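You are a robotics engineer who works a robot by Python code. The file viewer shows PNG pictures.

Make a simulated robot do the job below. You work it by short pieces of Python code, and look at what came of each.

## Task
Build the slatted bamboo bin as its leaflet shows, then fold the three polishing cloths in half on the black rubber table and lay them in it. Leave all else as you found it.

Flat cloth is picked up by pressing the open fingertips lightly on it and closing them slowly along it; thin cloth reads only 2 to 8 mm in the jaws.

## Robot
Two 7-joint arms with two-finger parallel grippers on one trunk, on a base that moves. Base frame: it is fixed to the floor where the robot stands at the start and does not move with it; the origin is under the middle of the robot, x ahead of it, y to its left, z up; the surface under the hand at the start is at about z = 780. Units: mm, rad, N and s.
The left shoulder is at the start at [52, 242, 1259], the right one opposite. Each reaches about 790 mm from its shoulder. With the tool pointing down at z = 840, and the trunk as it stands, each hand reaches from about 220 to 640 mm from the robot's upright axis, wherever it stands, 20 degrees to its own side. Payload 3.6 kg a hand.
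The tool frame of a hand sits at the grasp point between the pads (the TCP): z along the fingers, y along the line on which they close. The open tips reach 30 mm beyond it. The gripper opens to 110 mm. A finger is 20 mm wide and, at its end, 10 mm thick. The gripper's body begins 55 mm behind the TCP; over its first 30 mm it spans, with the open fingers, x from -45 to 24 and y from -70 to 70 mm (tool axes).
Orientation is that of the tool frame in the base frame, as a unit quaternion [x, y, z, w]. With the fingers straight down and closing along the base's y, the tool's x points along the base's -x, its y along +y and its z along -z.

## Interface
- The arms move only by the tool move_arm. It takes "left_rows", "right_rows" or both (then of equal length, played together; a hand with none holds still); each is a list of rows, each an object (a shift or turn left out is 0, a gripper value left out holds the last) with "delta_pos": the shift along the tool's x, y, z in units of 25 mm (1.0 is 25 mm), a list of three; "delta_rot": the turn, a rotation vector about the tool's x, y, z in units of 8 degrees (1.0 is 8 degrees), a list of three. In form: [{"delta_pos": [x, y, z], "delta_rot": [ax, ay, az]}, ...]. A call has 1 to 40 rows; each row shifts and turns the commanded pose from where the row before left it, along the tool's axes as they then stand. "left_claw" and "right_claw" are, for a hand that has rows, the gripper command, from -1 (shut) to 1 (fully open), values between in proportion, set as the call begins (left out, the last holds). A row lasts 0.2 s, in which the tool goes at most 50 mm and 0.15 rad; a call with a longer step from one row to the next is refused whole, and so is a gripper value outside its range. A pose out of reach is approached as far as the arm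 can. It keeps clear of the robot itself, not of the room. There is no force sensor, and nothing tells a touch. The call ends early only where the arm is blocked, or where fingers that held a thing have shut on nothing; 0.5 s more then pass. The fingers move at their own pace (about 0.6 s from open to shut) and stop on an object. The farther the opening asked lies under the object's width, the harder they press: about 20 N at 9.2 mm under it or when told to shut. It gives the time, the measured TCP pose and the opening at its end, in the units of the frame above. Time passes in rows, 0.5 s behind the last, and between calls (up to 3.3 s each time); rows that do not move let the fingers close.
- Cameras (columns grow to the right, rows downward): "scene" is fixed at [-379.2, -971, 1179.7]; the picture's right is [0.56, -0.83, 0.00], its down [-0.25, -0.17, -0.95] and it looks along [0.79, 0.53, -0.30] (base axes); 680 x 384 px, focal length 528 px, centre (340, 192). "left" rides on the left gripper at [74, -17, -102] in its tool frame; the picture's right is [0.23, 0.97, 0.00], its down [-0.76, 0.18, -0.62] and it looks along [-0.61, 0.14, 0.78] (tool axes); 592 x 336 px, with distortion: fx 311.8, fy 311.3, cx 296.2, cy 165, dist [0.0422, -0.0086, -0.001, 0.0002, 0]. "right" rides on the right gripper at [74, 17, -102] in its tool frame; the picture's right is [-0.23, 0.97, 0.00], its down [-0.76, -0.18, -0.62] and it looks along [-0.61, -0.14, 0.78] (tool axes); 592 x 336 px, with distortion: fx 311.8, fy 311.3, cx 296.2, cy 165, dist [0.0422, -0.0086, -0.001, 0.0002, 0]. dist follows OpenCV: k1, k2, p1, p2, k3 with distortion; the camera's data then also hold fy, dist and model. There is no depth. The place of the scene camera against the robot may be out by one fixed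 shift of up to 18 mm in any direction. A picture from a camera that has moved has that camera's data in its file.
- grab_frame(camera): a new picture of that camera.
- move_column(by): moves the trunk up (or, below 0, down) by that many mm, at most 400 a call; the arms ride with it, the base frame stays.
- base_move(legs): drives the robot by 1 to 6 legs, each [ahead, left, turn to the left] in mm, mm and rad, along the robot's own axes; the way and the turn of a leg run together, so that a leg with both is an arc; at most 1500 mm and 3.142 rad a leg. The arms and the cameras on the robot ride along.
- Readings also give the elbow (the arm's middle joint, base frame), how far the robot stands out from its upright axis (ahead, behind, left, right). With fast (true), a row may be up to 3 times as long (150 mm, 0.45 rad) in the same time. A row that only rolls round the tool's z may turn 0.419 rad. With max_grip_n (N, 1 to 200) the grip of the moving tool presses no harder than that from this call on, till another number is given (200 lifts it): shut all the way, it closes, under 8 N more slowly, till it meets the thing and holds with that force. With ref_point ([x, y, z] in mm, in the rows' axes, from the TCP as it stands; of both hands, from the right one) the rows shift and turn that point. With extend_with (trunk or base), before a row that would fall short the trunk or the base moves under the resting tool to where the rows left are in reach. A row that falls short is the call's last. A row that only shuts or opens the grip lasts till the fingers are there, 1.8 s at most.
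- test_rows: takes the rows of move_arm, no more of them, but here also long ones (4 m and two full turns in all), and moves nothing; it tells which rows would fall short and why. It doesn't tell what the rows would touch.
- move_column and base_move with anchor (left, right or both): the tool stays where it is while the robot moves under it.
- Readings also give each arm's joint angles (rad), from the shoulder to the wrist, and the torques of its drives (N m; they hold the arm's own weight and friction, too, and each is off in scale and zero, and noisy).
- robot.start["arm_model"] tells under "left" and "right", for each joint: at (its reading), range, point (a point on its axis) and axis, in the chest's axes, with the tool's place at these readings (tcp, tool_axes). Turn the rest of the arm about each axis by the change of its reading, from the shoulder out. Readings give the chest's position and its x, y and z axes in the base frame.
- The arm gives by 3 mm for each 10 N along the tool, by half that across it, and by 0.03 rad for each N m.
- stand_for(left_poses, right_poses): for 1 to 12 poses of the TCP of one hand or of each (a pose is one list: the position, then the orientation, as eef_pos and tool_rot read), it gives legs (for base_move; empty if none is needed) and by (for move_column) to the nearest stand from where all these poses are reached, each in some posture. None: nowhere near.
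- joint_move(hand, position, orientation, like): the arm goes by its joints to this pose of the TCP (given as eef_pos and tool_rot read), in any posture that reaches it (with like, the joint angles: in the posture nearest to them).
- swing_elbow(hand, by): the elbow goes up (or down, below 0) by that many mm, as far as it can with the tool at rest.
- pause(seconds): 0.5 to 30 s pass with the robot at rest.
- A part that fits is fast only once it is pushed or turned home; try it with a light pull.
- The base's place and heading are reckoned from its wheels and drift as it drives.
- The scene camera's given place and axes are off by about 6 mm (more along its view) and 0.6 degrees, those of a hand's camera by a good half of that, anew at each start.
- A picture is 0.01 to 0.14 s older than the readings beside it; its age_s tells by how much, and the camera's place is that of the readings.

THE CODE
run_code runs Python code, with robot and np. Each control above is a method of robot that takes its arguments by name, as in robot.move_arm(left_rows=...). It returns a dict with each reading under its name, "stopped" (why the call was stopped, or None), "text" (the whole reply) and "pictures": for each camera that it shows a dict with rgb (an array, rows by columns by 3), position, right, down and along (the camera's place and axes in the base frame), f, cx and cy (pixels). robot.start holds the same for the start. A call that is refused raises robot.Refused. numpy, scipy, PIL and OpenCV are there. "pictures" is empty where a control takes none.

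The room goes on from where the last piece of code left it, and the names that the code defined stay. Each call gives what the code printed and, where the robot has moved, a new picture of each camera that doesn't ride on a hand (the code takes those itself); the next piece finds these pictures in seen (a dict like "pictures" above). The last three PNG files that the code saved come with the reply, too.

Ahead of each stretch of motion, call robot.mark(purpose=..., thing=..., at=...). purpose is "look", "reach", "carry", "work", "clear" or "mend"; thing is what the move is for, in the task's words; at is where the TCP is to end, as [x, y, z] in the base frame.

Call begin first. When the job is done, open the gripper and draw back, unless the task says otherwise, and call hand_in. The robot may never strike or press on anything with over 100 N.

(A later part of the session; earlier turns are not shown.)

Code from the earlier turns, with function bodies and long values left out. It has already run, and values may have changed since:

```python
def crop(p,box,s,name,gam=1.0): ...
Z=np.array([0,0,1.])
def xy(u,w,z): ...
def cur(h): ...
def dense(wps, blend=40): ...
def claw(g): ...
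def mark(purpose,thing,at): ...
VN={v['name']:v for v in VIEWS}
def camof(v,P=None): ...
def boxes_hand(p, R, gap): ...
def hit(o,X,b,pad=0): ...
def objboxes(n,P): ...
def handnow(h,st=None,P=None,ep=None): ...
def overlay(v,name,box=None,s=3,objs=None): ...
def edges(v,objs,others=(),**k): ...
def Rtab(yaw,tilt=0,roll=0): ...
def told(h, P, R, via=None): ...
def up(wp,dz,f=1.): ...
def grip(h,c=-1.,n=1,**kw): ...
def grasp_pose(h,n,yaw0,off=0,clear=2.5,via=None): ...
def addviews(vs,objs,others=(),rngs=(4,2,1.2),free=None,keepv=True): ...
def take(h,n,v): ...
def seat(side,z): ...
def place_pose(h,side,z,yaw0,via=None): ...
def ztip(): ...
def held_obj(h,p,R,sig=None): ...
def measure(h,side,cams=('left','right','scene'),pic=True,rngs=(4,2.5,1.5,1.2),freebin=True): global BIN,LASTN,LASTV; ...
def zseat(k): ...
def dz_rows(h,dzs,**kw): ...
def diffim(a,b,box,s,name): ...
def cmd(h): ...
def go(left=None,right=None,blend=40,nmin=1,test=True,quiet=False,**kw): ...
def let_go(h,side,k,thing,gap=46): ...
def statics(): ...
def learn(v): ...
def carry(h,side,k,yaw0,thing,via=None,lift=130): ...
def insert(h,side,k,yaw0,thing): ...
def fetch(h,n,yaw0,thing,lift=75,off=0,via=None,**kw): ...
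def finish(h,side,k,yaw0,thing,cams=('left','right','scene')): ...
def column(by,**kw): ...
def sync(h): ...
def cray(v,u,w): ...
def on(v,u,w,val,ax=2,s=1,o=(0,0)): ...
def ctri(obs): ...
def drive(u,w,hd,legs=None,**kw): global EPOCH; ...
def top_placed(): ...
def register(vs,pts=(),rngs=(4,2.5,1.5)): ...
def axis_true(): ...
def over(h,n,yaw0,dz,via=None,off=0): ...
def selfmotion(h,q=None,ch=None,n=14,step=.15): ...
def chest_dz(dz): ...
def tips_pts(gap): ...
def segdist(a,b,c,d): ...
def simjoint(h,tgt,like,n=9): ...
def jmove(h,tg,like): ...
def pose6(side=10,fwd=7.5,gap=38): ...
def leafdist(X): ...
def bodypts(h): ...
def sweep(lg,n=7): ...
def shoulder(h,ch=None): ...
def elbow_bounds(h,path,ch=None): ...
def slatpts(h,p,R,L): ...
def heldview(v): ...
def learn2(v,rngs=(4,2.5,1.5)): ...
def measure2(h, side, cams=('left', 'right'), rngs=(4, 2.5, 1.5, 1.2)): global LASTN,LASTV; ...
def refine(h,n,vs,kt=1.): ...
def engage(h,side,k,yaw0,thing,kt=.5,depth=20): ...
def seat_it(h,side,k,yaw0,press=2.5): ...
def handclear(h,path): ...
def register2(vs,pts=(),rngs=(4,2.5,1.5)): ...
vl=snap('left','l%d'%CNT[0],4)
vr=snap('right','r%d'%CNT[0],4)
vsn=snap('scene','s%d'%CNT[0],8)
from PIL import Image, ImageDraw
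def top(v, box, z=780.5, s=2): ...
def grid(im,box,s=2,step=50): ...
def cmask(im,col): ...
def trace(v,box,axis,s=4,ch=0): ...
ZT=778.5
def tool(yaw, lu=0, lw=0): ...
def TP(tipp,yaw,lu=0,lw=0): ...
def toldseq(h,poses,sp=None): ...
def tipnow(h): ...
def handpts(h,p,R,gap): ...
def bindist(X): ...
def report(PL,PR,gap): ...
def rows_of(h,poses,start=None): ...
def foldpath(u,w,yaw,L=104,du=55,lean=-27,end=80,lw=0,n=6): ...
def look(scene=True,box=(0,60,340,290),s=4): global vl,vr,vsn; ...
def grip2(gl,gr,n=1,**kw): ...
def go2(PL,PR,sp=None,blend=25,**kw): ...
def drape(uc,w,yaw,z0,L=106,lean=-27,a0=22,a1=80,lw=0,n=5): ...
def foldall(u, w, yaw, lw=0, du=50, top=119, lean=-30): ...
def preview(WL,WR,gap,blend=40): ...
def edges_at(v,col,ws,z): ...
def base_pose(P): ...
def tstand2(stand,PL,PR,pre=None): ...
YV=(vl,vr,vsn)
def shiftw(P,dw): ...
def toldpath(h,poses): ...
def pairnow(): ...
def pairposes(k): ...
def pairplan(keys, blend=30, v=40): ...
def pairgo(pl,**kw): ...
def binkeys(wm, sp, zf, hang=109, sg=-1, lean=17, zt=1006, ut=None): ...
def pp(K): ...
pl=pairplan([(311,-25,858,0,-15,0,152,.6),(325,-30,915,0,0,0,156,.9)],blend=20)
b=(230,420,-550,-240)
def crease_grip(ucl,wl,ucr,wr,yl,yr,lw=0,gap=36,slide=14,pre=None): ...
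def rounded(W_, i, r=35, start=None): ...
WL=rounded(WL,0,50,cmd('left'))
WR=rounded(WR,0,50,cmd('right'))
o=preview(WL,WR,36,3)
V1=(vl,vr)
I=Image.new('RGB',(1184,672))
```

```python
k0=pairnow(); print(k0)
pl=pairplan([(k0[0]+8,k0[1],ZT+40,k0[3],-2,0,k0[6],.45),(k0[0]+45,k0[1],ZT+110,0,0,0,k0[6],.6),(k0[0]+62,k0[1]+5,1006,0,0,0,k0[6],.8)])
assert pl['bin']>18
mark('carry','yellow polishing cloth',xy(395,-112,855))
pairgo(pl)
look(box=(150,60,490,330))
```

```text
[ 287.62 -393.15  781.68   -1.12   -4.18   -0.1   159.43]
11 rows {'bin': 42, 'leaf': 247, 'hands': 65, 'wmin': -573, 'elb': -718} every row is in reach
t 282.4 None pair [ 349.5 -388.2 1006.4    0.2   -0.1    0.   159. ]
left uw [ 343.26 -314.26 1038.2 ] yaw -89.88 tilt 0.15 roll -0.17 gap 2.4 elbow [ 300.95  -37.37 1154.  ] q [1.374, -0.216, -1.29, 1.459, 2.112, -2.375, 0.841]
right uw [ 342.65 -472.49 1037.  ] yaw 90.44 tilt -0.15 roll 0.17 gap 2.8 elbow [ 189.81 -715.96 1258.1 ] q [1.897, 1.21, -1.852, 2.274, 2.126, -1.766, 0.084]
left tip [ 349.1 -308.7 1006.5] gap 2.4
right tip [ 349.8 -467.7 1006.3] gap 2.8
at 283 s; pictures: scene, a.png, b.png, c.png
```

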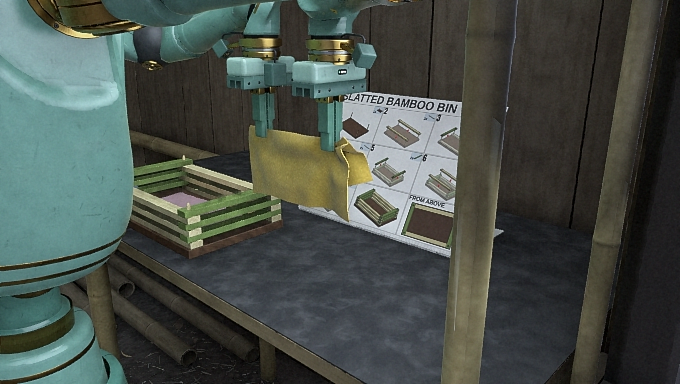

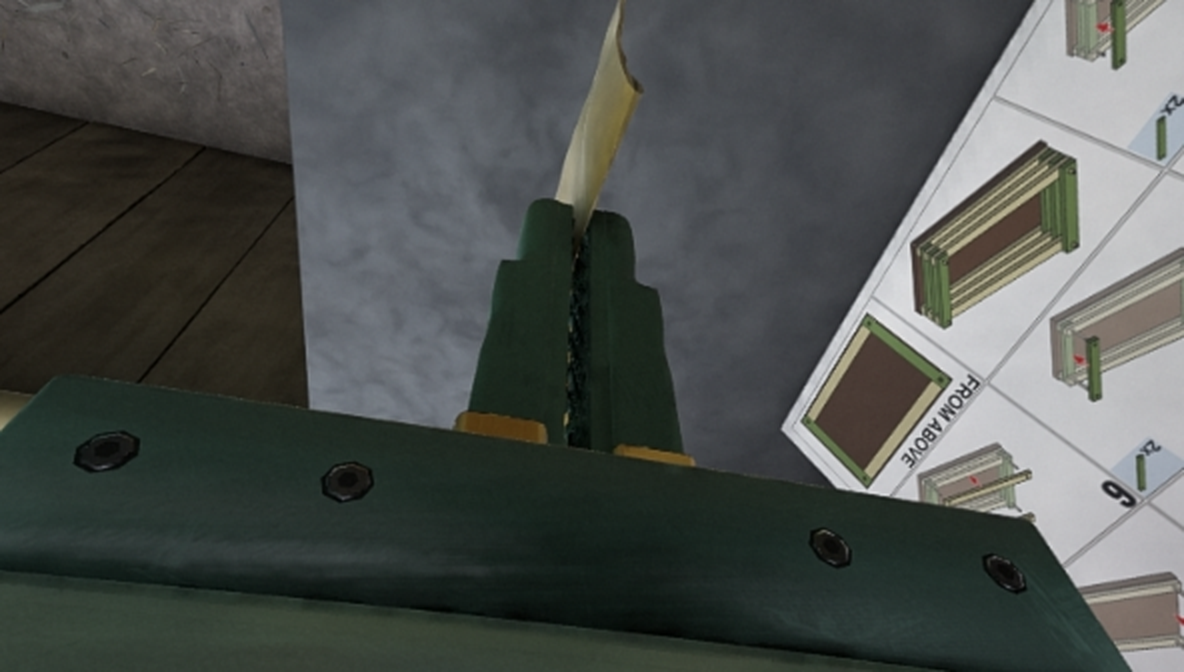

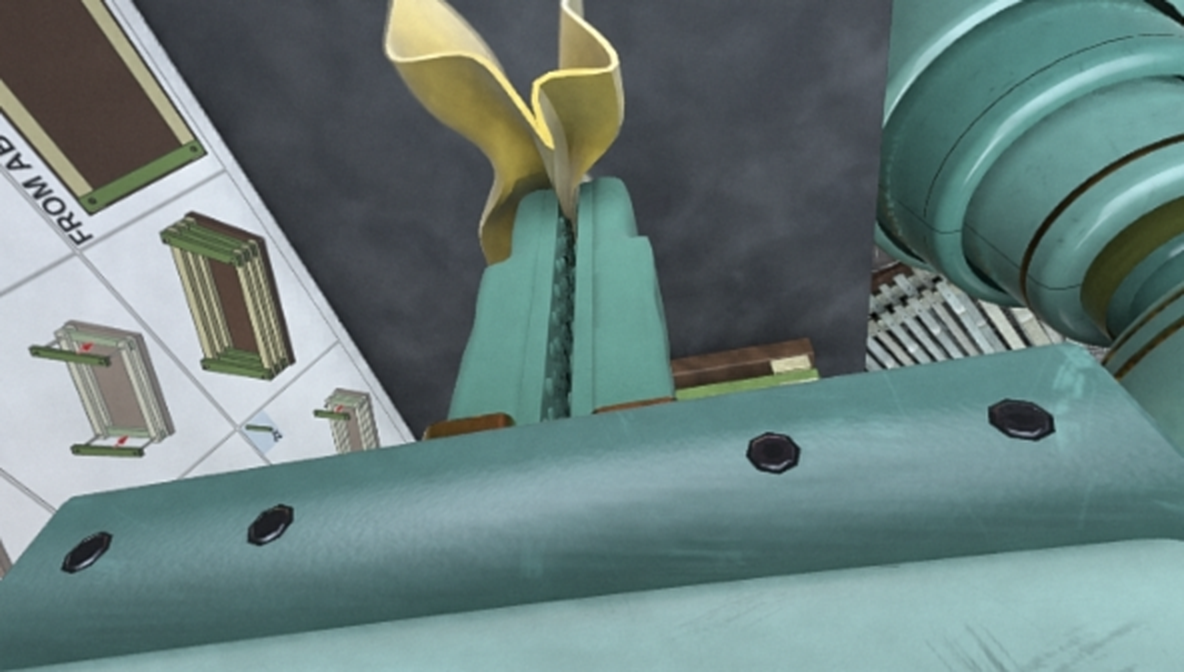

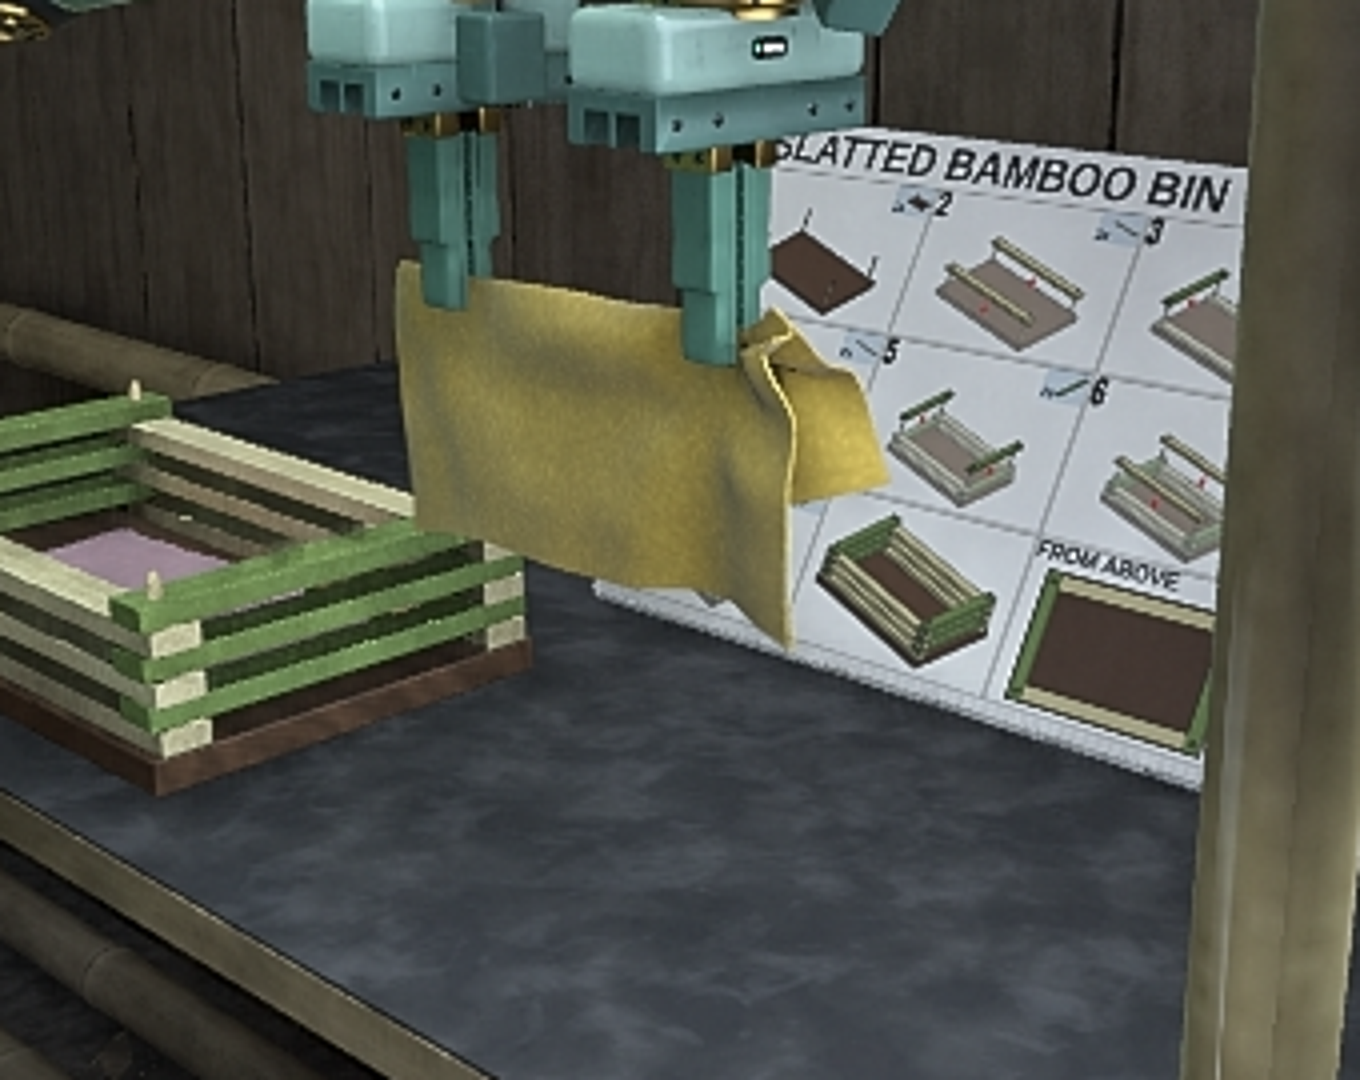

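```python
crop(vsn,(300,110,390,230),10,'a.png')
crop(vr,(170,0,350,160),7,'b.png')
for px,py in[(888,483),(858,373),(790,650),(790,410),(775,310)]:
    print((px,py),[on(vsn,px,py,w,ax=1,s=4,o=(150,60)).round().tolist() for w in(-500,-515)])
print([on(vsn,px,py,349,ax=0,s=4,o=(150,60)).round().tolist() for px,py in[(415,525),(530,560),(620,585),(725,595),(400,262),(560,290)]])
print(ctri([(vsn,150+858/4,60+373/4),(vr,388/2,55/2)]),ctri([(vsn,150+790/4,60+410/4),(vr,615/2,65/2)]),ctri([(vsn,150+775/4,60+310/4),(vr,545/2,140/2)]))
```

```text
(888, 483) [[413.0, -500.0, 951.0], [395.0, -515.0, 957.0]]
(858, 373) [[393.0, -500.0, 999.0], [375.0, -515.0, 1005.0]]
(790, 650) [[356.0, -500.0, 894.0], [339.0, -515.0, 903.0]]
(790, 410) [[354.0, -500.0, 991.0], [337.0, -515.0, 997.0]]
(775, 310) [[345.0, -500.0, 1031.0], [329.0, -515.0, 1036.0]]
[[349.0, -273.0, 898.0], [349.0, -353.0, 899.0], [349.0, -410.0, 901.0], [349.0, -471.0, 912.0], [349.0, -271.0, 1019.0], [349.0, -377.0, 1021.0]]
(array([ 379.93, -511.28, 1003.28]), [0.1, 0.1]) (array([ 339.8 , -503.46,  996.2 ]), [7.1, 7.1]) (array([ 348.78, -497.19, 1029.98]), [0.4, 0.4])
at 283 s; pictures: a.png, b.png
```

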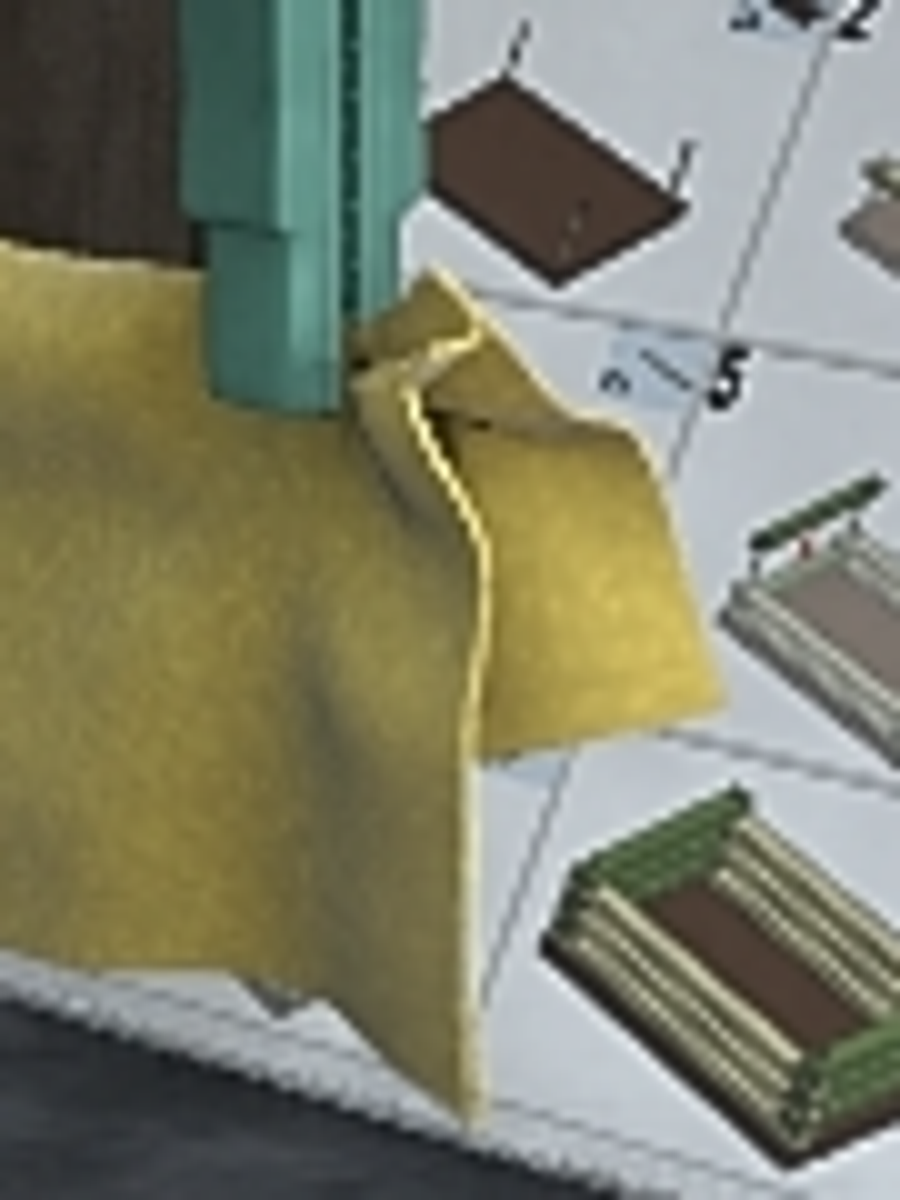

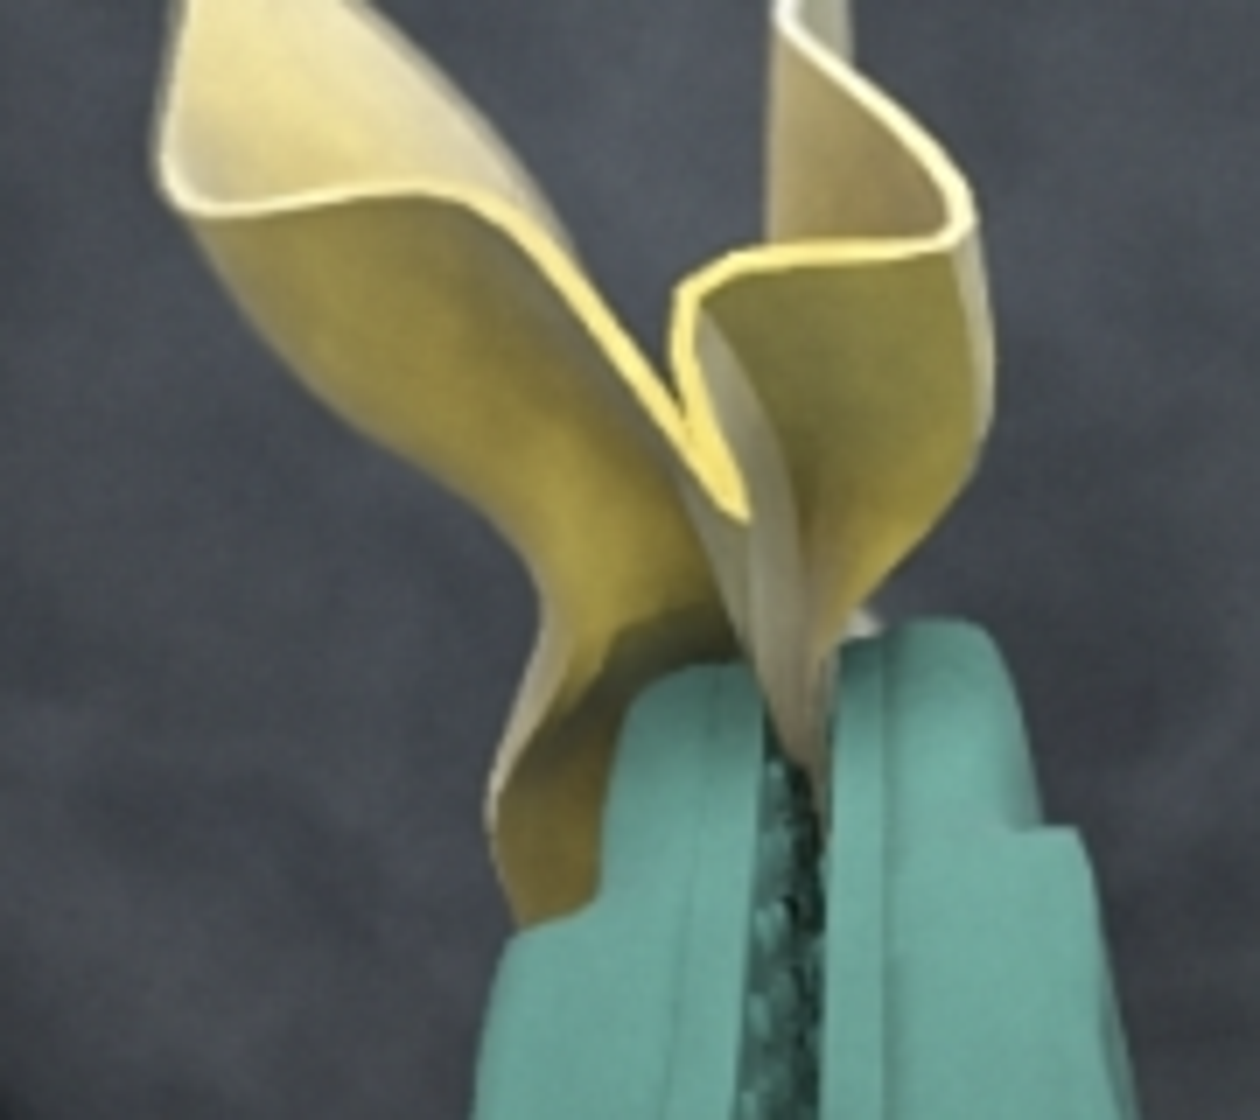

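```python
sp=pairnow()[6]
K=binkeys(-28,sp,802,hang=107)
K[0]=(378,)+K[0][1:]; K[1]=(385,)+K[1][1:]; K[2]=(422,)+K[2][1:]
pl=pairplan(K[:3],blend=35)
print(pl['ks'].round()); assert pl['bin']>20
mark('carry','yellow polishing cloth',xy(310,-107,855)); pairgo(pl)
look(box=(80,60,420,290))
```

```text
15 rows {'bin': 63, 'leaf': 187, 'hands': 65, 'wmin': -549, 'elb': -707} every row is in reach
[[ 351. -369. 1006.    0.   -0.    0.  159.]
 [ 354. -334. 1006.    0.   -0.    0.  159.]
 [ 357. -296. 1006.    0.   -0.    0.  159.]
 [ 360. -258. 1006.    0.   -0.    0.  159.]
 [ 363. -219. 1006.    0.   -0.    0.  159.]
 [ 366. -181. 1006.    0.   -0.    0.  159.]
 [ 369. -143. 1006.    0.   -0.    0.  159.]
 [ 372. -105. 1006.    0.   -0.    0.  159.]
 [ 375.  -66. 1006.    0.   -0.    0.  159.]
 [ 379.  -32.  998.    0.   -0.    0.  159.]
 [ 383.  -28.  971.    0.    0.    0.  159.]
 [ 391.  -28.  950.    0.    0.    0.  159.]
 [ 402.  -28.  937.    0.    0.    0.  159.]
 [ 414.  -28.  927.    0.    0.    0.  159.]
 [ 422.  -28.  920.    0.    0.    0.  159.]]
t 287.5 None pair [422.  -28.1 919.4   0.1  -0.    0.1 158.1]
left uw [415.03  46.35 951.7 ] yaw -89.56 tilt -0.10 roll -0.24 gap 2.4 elbow [ 199.9   230.02 1077.9 ] q [0.942, 0.679, -0.878, 1.812, 1.918, -2.332, 0.101]
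right uw [ 412.65 -110.95  949.9 ] yaw 90.44 tilt -0.31 roll 0.19 gap 2.8 elbow [ 343.46 -383.02 1211.  ] q [1.618, -0.042, -1.815, 1.321, 2.037, -1.581, 0.321]
left tip [421.8  51.  919.7] gap 2.4
right tip [ 422.2 -107.1  919.2] gap 2.8
at 288 s; pictures: scene, a.png, b.png, c.png
```

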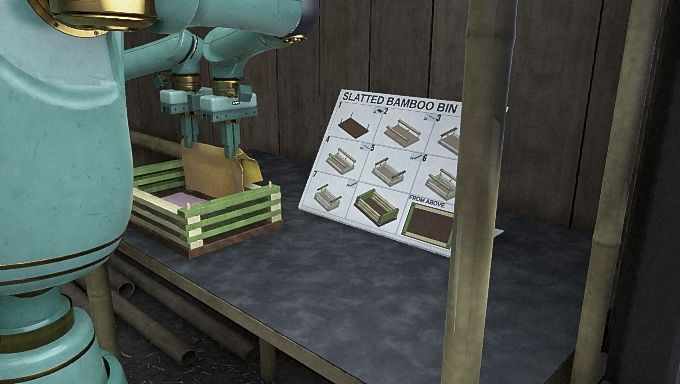

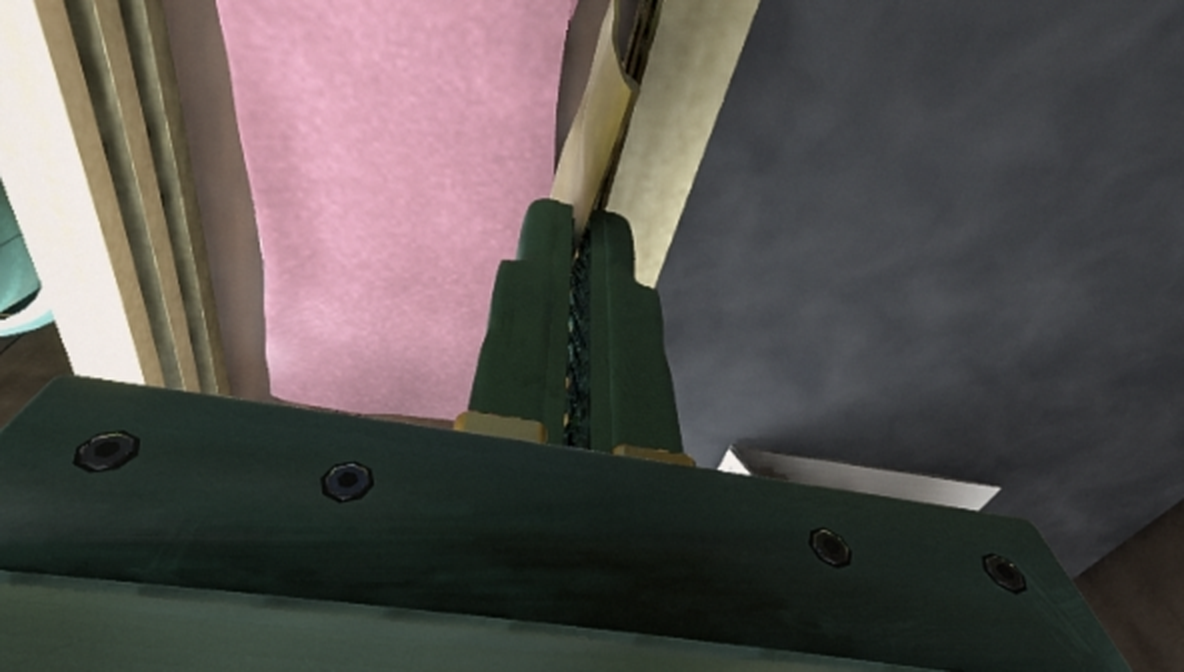

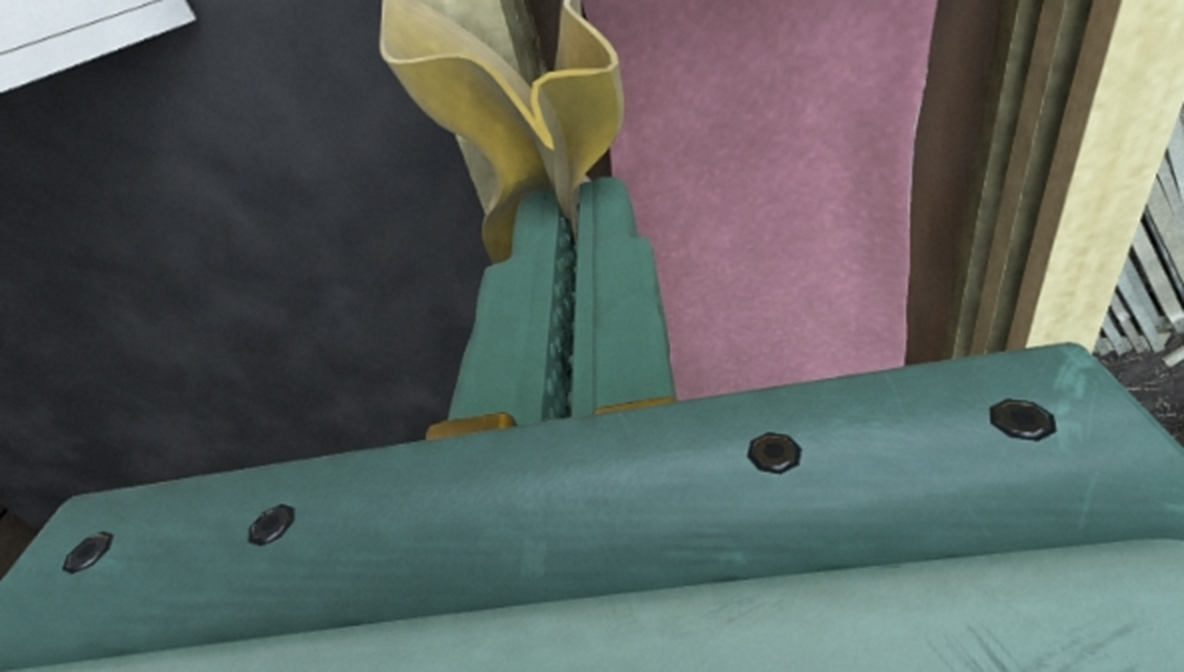

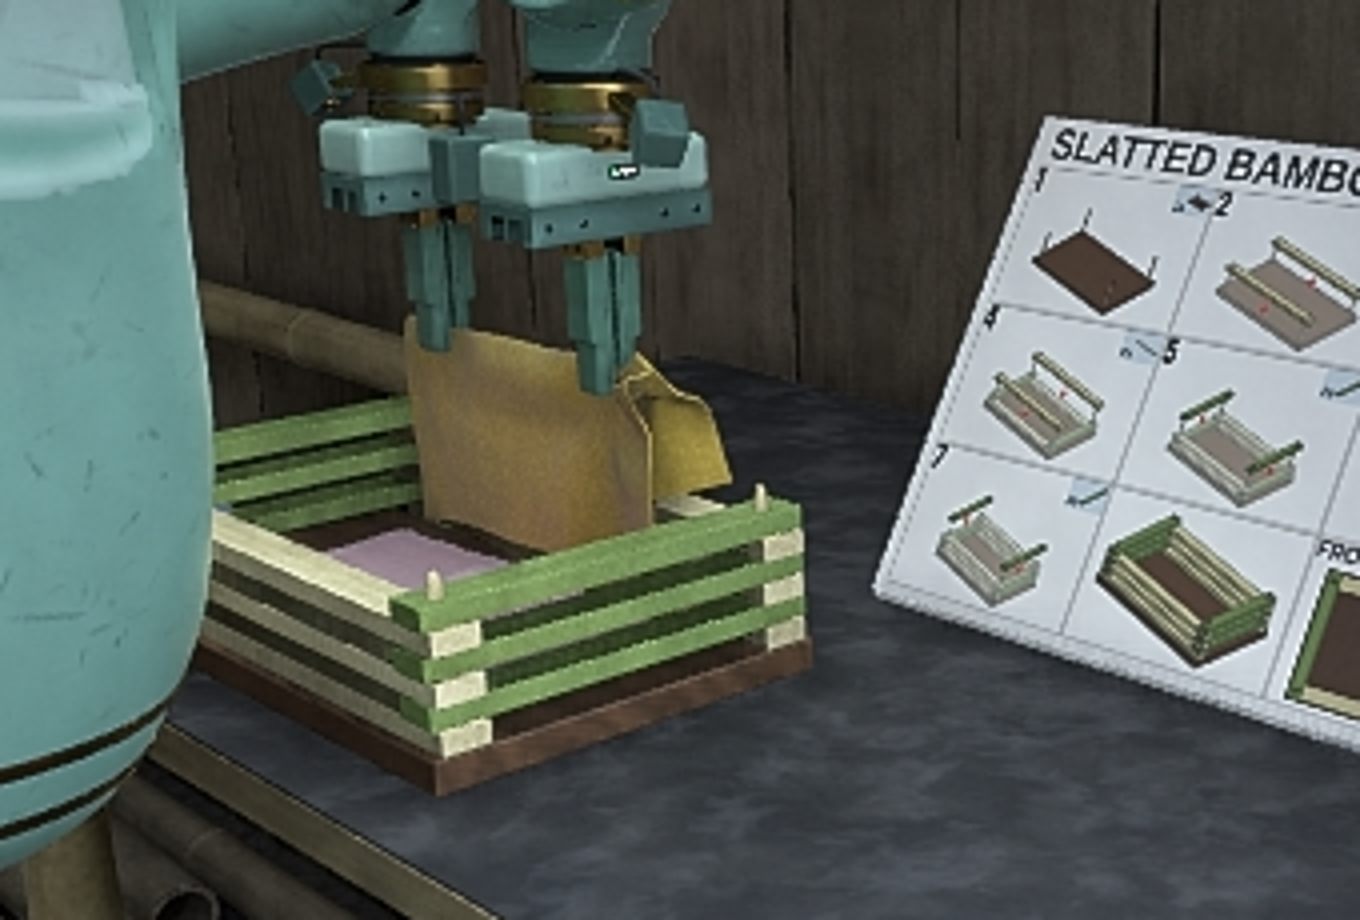

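```python
pl=pairplan(K[3:],blend=12)
print(pl['ks'].round()); assert pl['bin']>9
mark('carry','yellow polishing cloth',xy(310,-107,855)); pairgo(pl)
look(box=(80,60,420,290))
```

```text
9 rows {'bin': 22, 'leaf': 189, 'hands': 65, 'wmin': -207, 'elb': -401} every row is in reach
[[413. -28. 908.   0.  -2.   0. 159.]
 [401. -28. 897.   0.  -5.   0. 159.]
 [387. -28. 888.   0.  -7.   0. 159.]
 [374. -28. 879.   0.  -8.   0. 159.]
 [360. -28. 869.   0. -10.   0. 159.]
 [348. -28. 859.   0. -12.   0. 159.]
 [337. -28. 847.   0. -14.   0. 159.]
 [326. -28. 834.   0. -16.   0. 159.]
 [320. -28. 826.   0. -17.   0. 159.]]
t 290.3 None pair [320.  -28.6 826.4   0.2 -16.9   0.2 157.9]
left uw [304.6   45.79 857.4 ] yaw -89.64 tilt -0.11 roll -17.21 gap 2.4 elbow [  62.2   266.47 1027.1 ] q [0.325, 0.859, -0.785, 2.253, 1.08, -1.827, -0.058]
right uw [ 302.18 -111.93  855.6 ] yaw 90.39 tilt -0.24 roll 17.06 gap 2.8 elbow [ 330.74 -352.66 1173.9 ] q [1.517, -0.152, -2.098, 1.705, 1.47, -1.482, 0.981]
left tip [319.7  50.4 826.9] gap 2.4
right tip [ 320.2 -107.5  825.8] gap 2.8
at 290 s; pictures: scene, a.png, b.png, c.png
```

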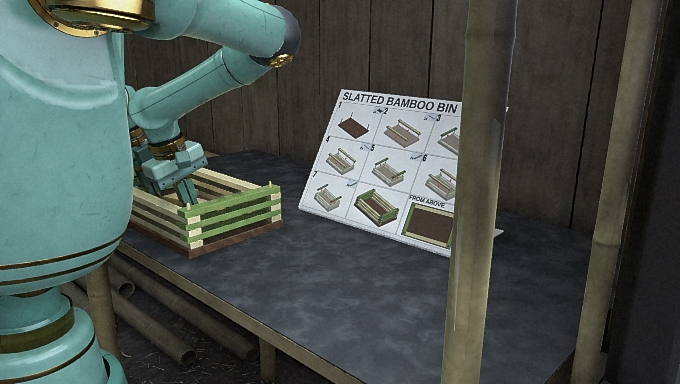

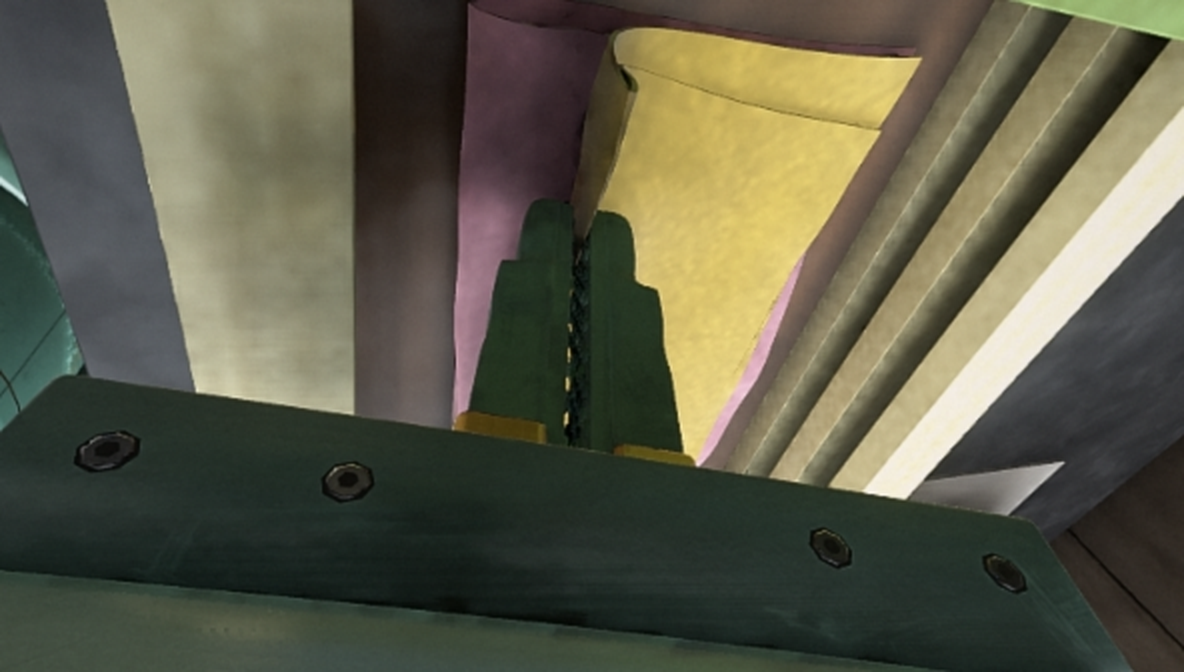

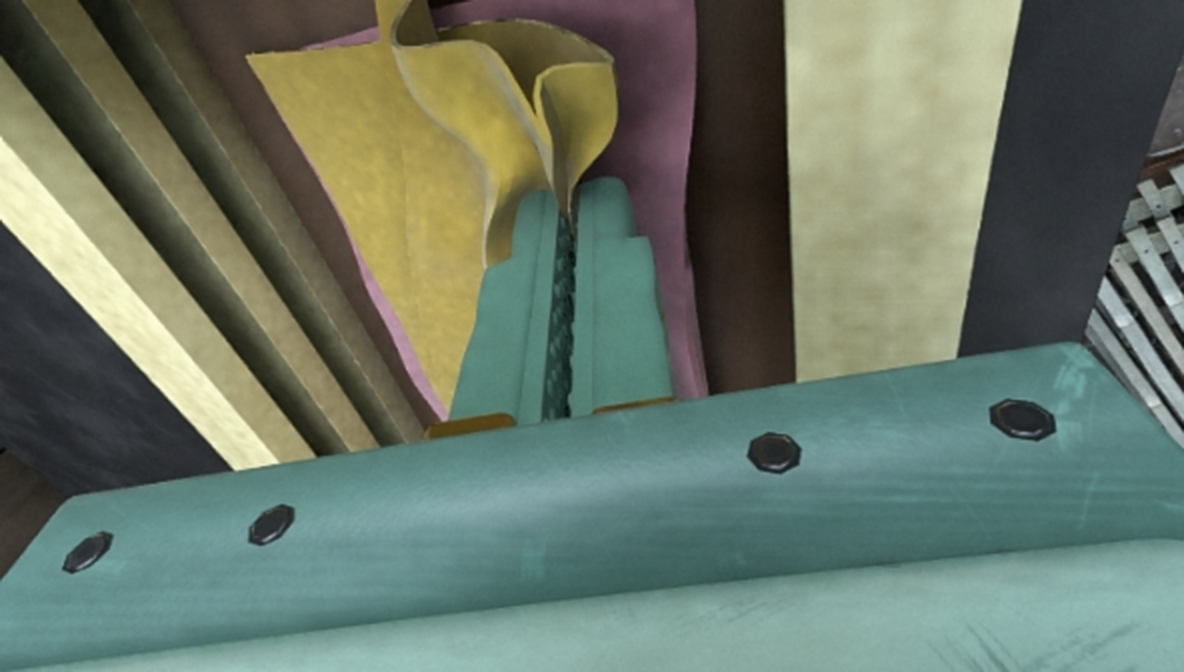

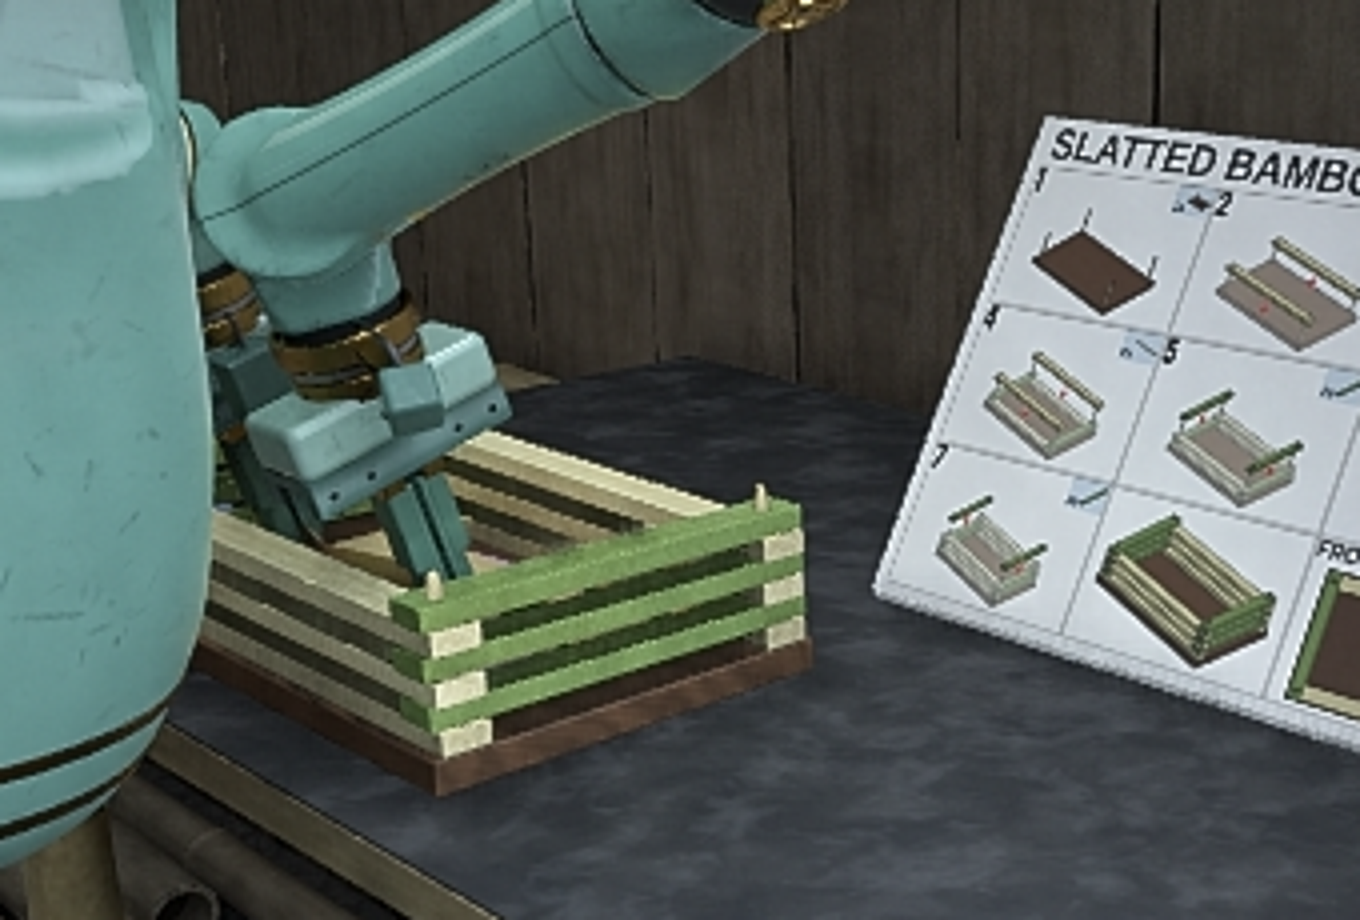

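```python
mark('clear','yellow polishing cloth',cur('right')[0]+Z*90)
grip2(claw(20),claw(20))
look(box=(80,60,420,290)); V1=(vl,vr)
```

```text
gaps 20.3 19.6 None t 290.9
left tip [319.5  50.6 825.8] gap 20.3
right tip [ 320.4 -106.6  825.8] gap 19.6
at 291 s; pictures: scene, a.png, b.png, c.png
```

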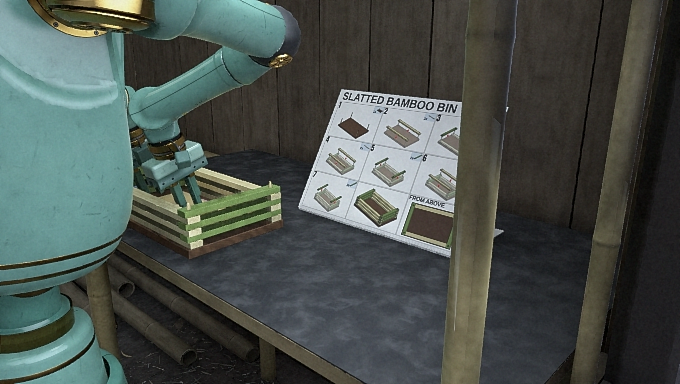

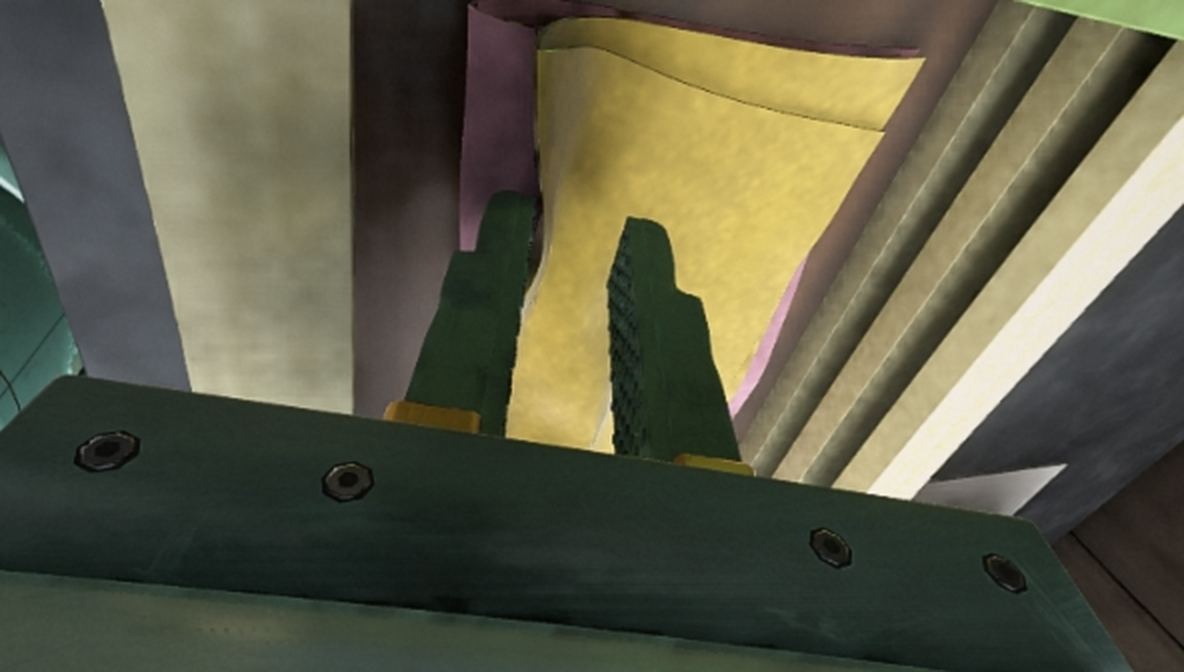

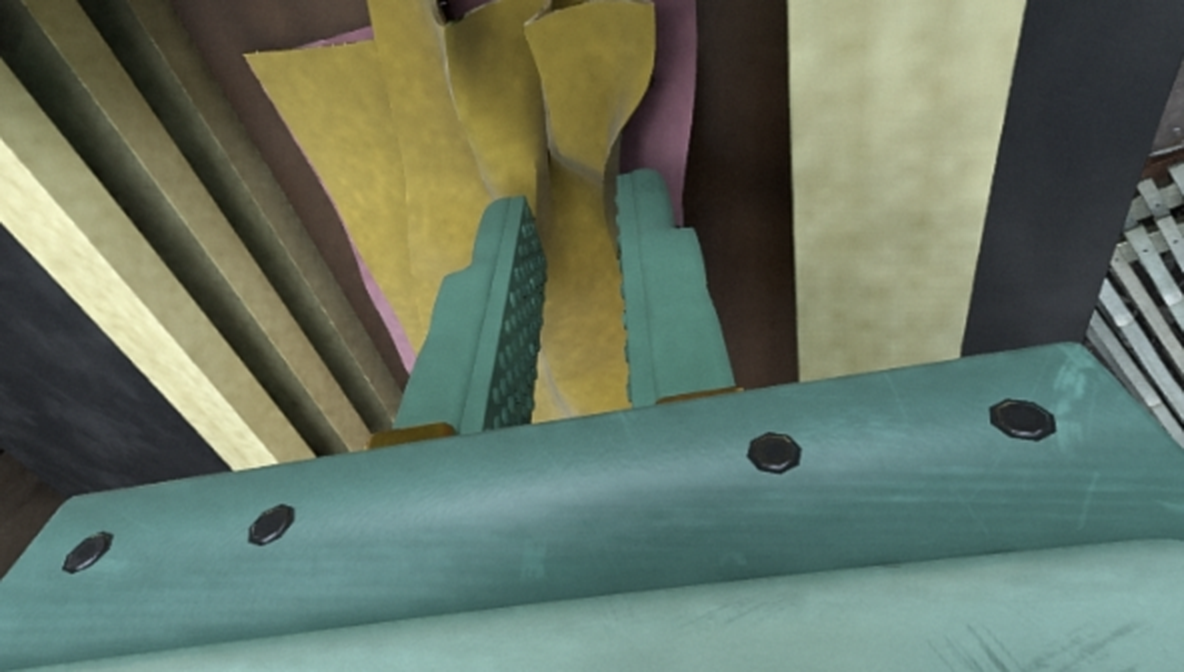

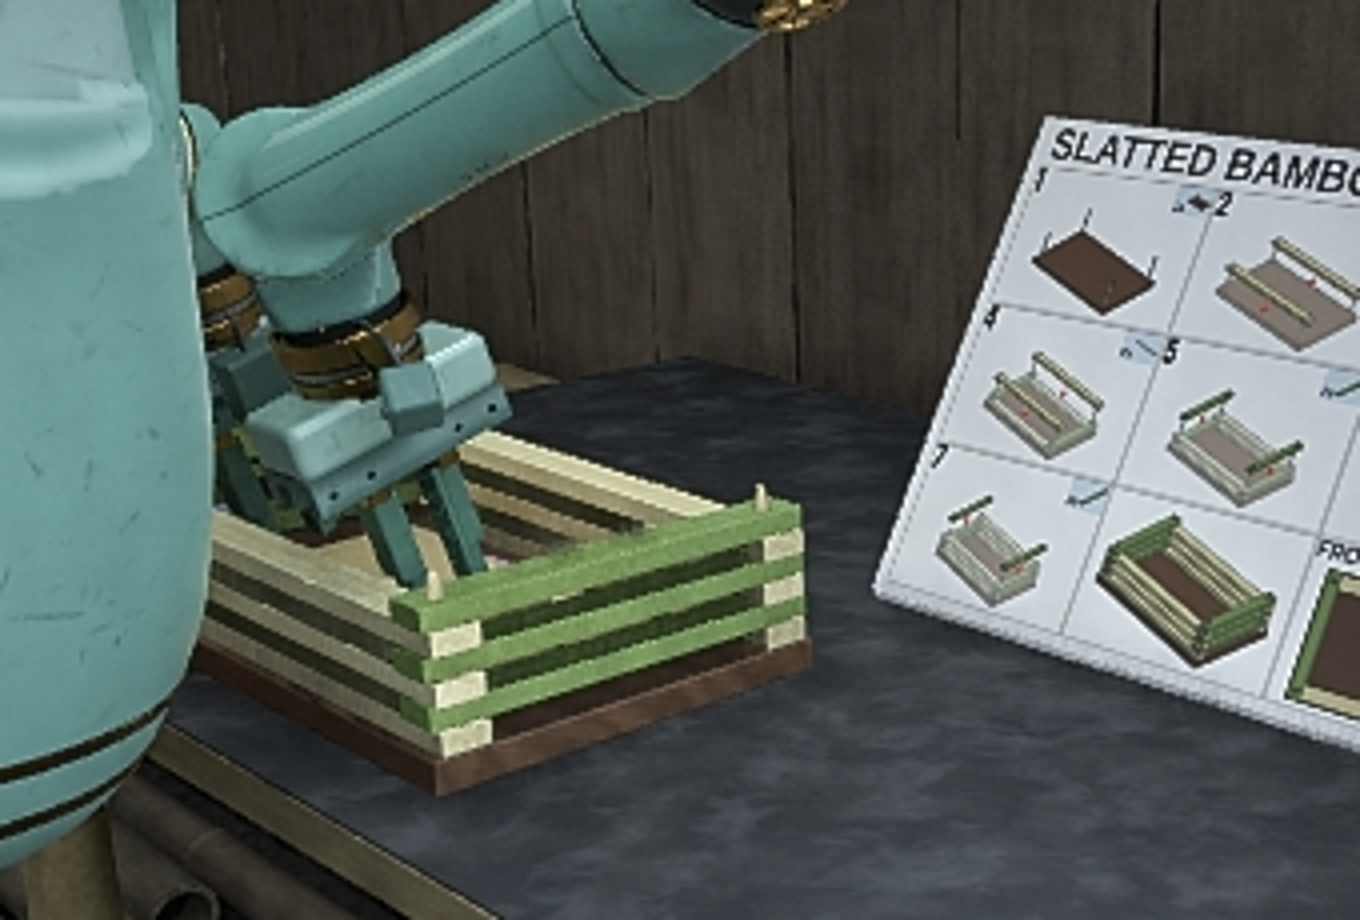

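```python
pl=pairplan([(313,-28,862,0,-15,0,sp,.6),(350,-74,912,0,0,0,sp,.9)],blend=20)
assert pl['bin']>8
pairgo(pl)
look(box=(80,60,420,290))
b=(240,470,-220,160)
I=Image.new('RGB',(380*3,230*3*2))
I.paste(grid(top(vl,b,z=807,s=3),b,3,20),(0,0)); I.paste(grid(top(vr,b,z=807,s=3),b,3,20),(0,690)); I.save('c.png')
```

```text
5 rows {'bin': 15, 'leaf': 235, 'hands': 64, 'wmin': -253, 'elb': -446} every row is in reach
t 292.4 None pair [350.2 -74.1 911.8  -0.    0.   -0.1 157.2]
left uw [343.88  -0.32 943.3 ] yaw -89.72 tilt -0.01 roll -0.16 gap 20.3 elbow [ 185.17  231.48 1064.  ] q [0.871, 0.693, -0.962, 2.087, 1.943, -2.374, 0.391]
right uw [ 340.95 -157.41  942.6 ] yaw 90.60 tilt 0.10 roll 0.24 gap 19.6 elbow [ 350.64 -432.4  1223.9 ] q [1.665, 0.115, -1.892, 1.756, 1.927, -1.489, 0.565]
left tip [350.2   4.5 911.5] gap 20.3
right tip [ 350.2 -152.7  912.1] gap 19.6
at 292 s; pictures: scene, a.png, b.png, c.png
```

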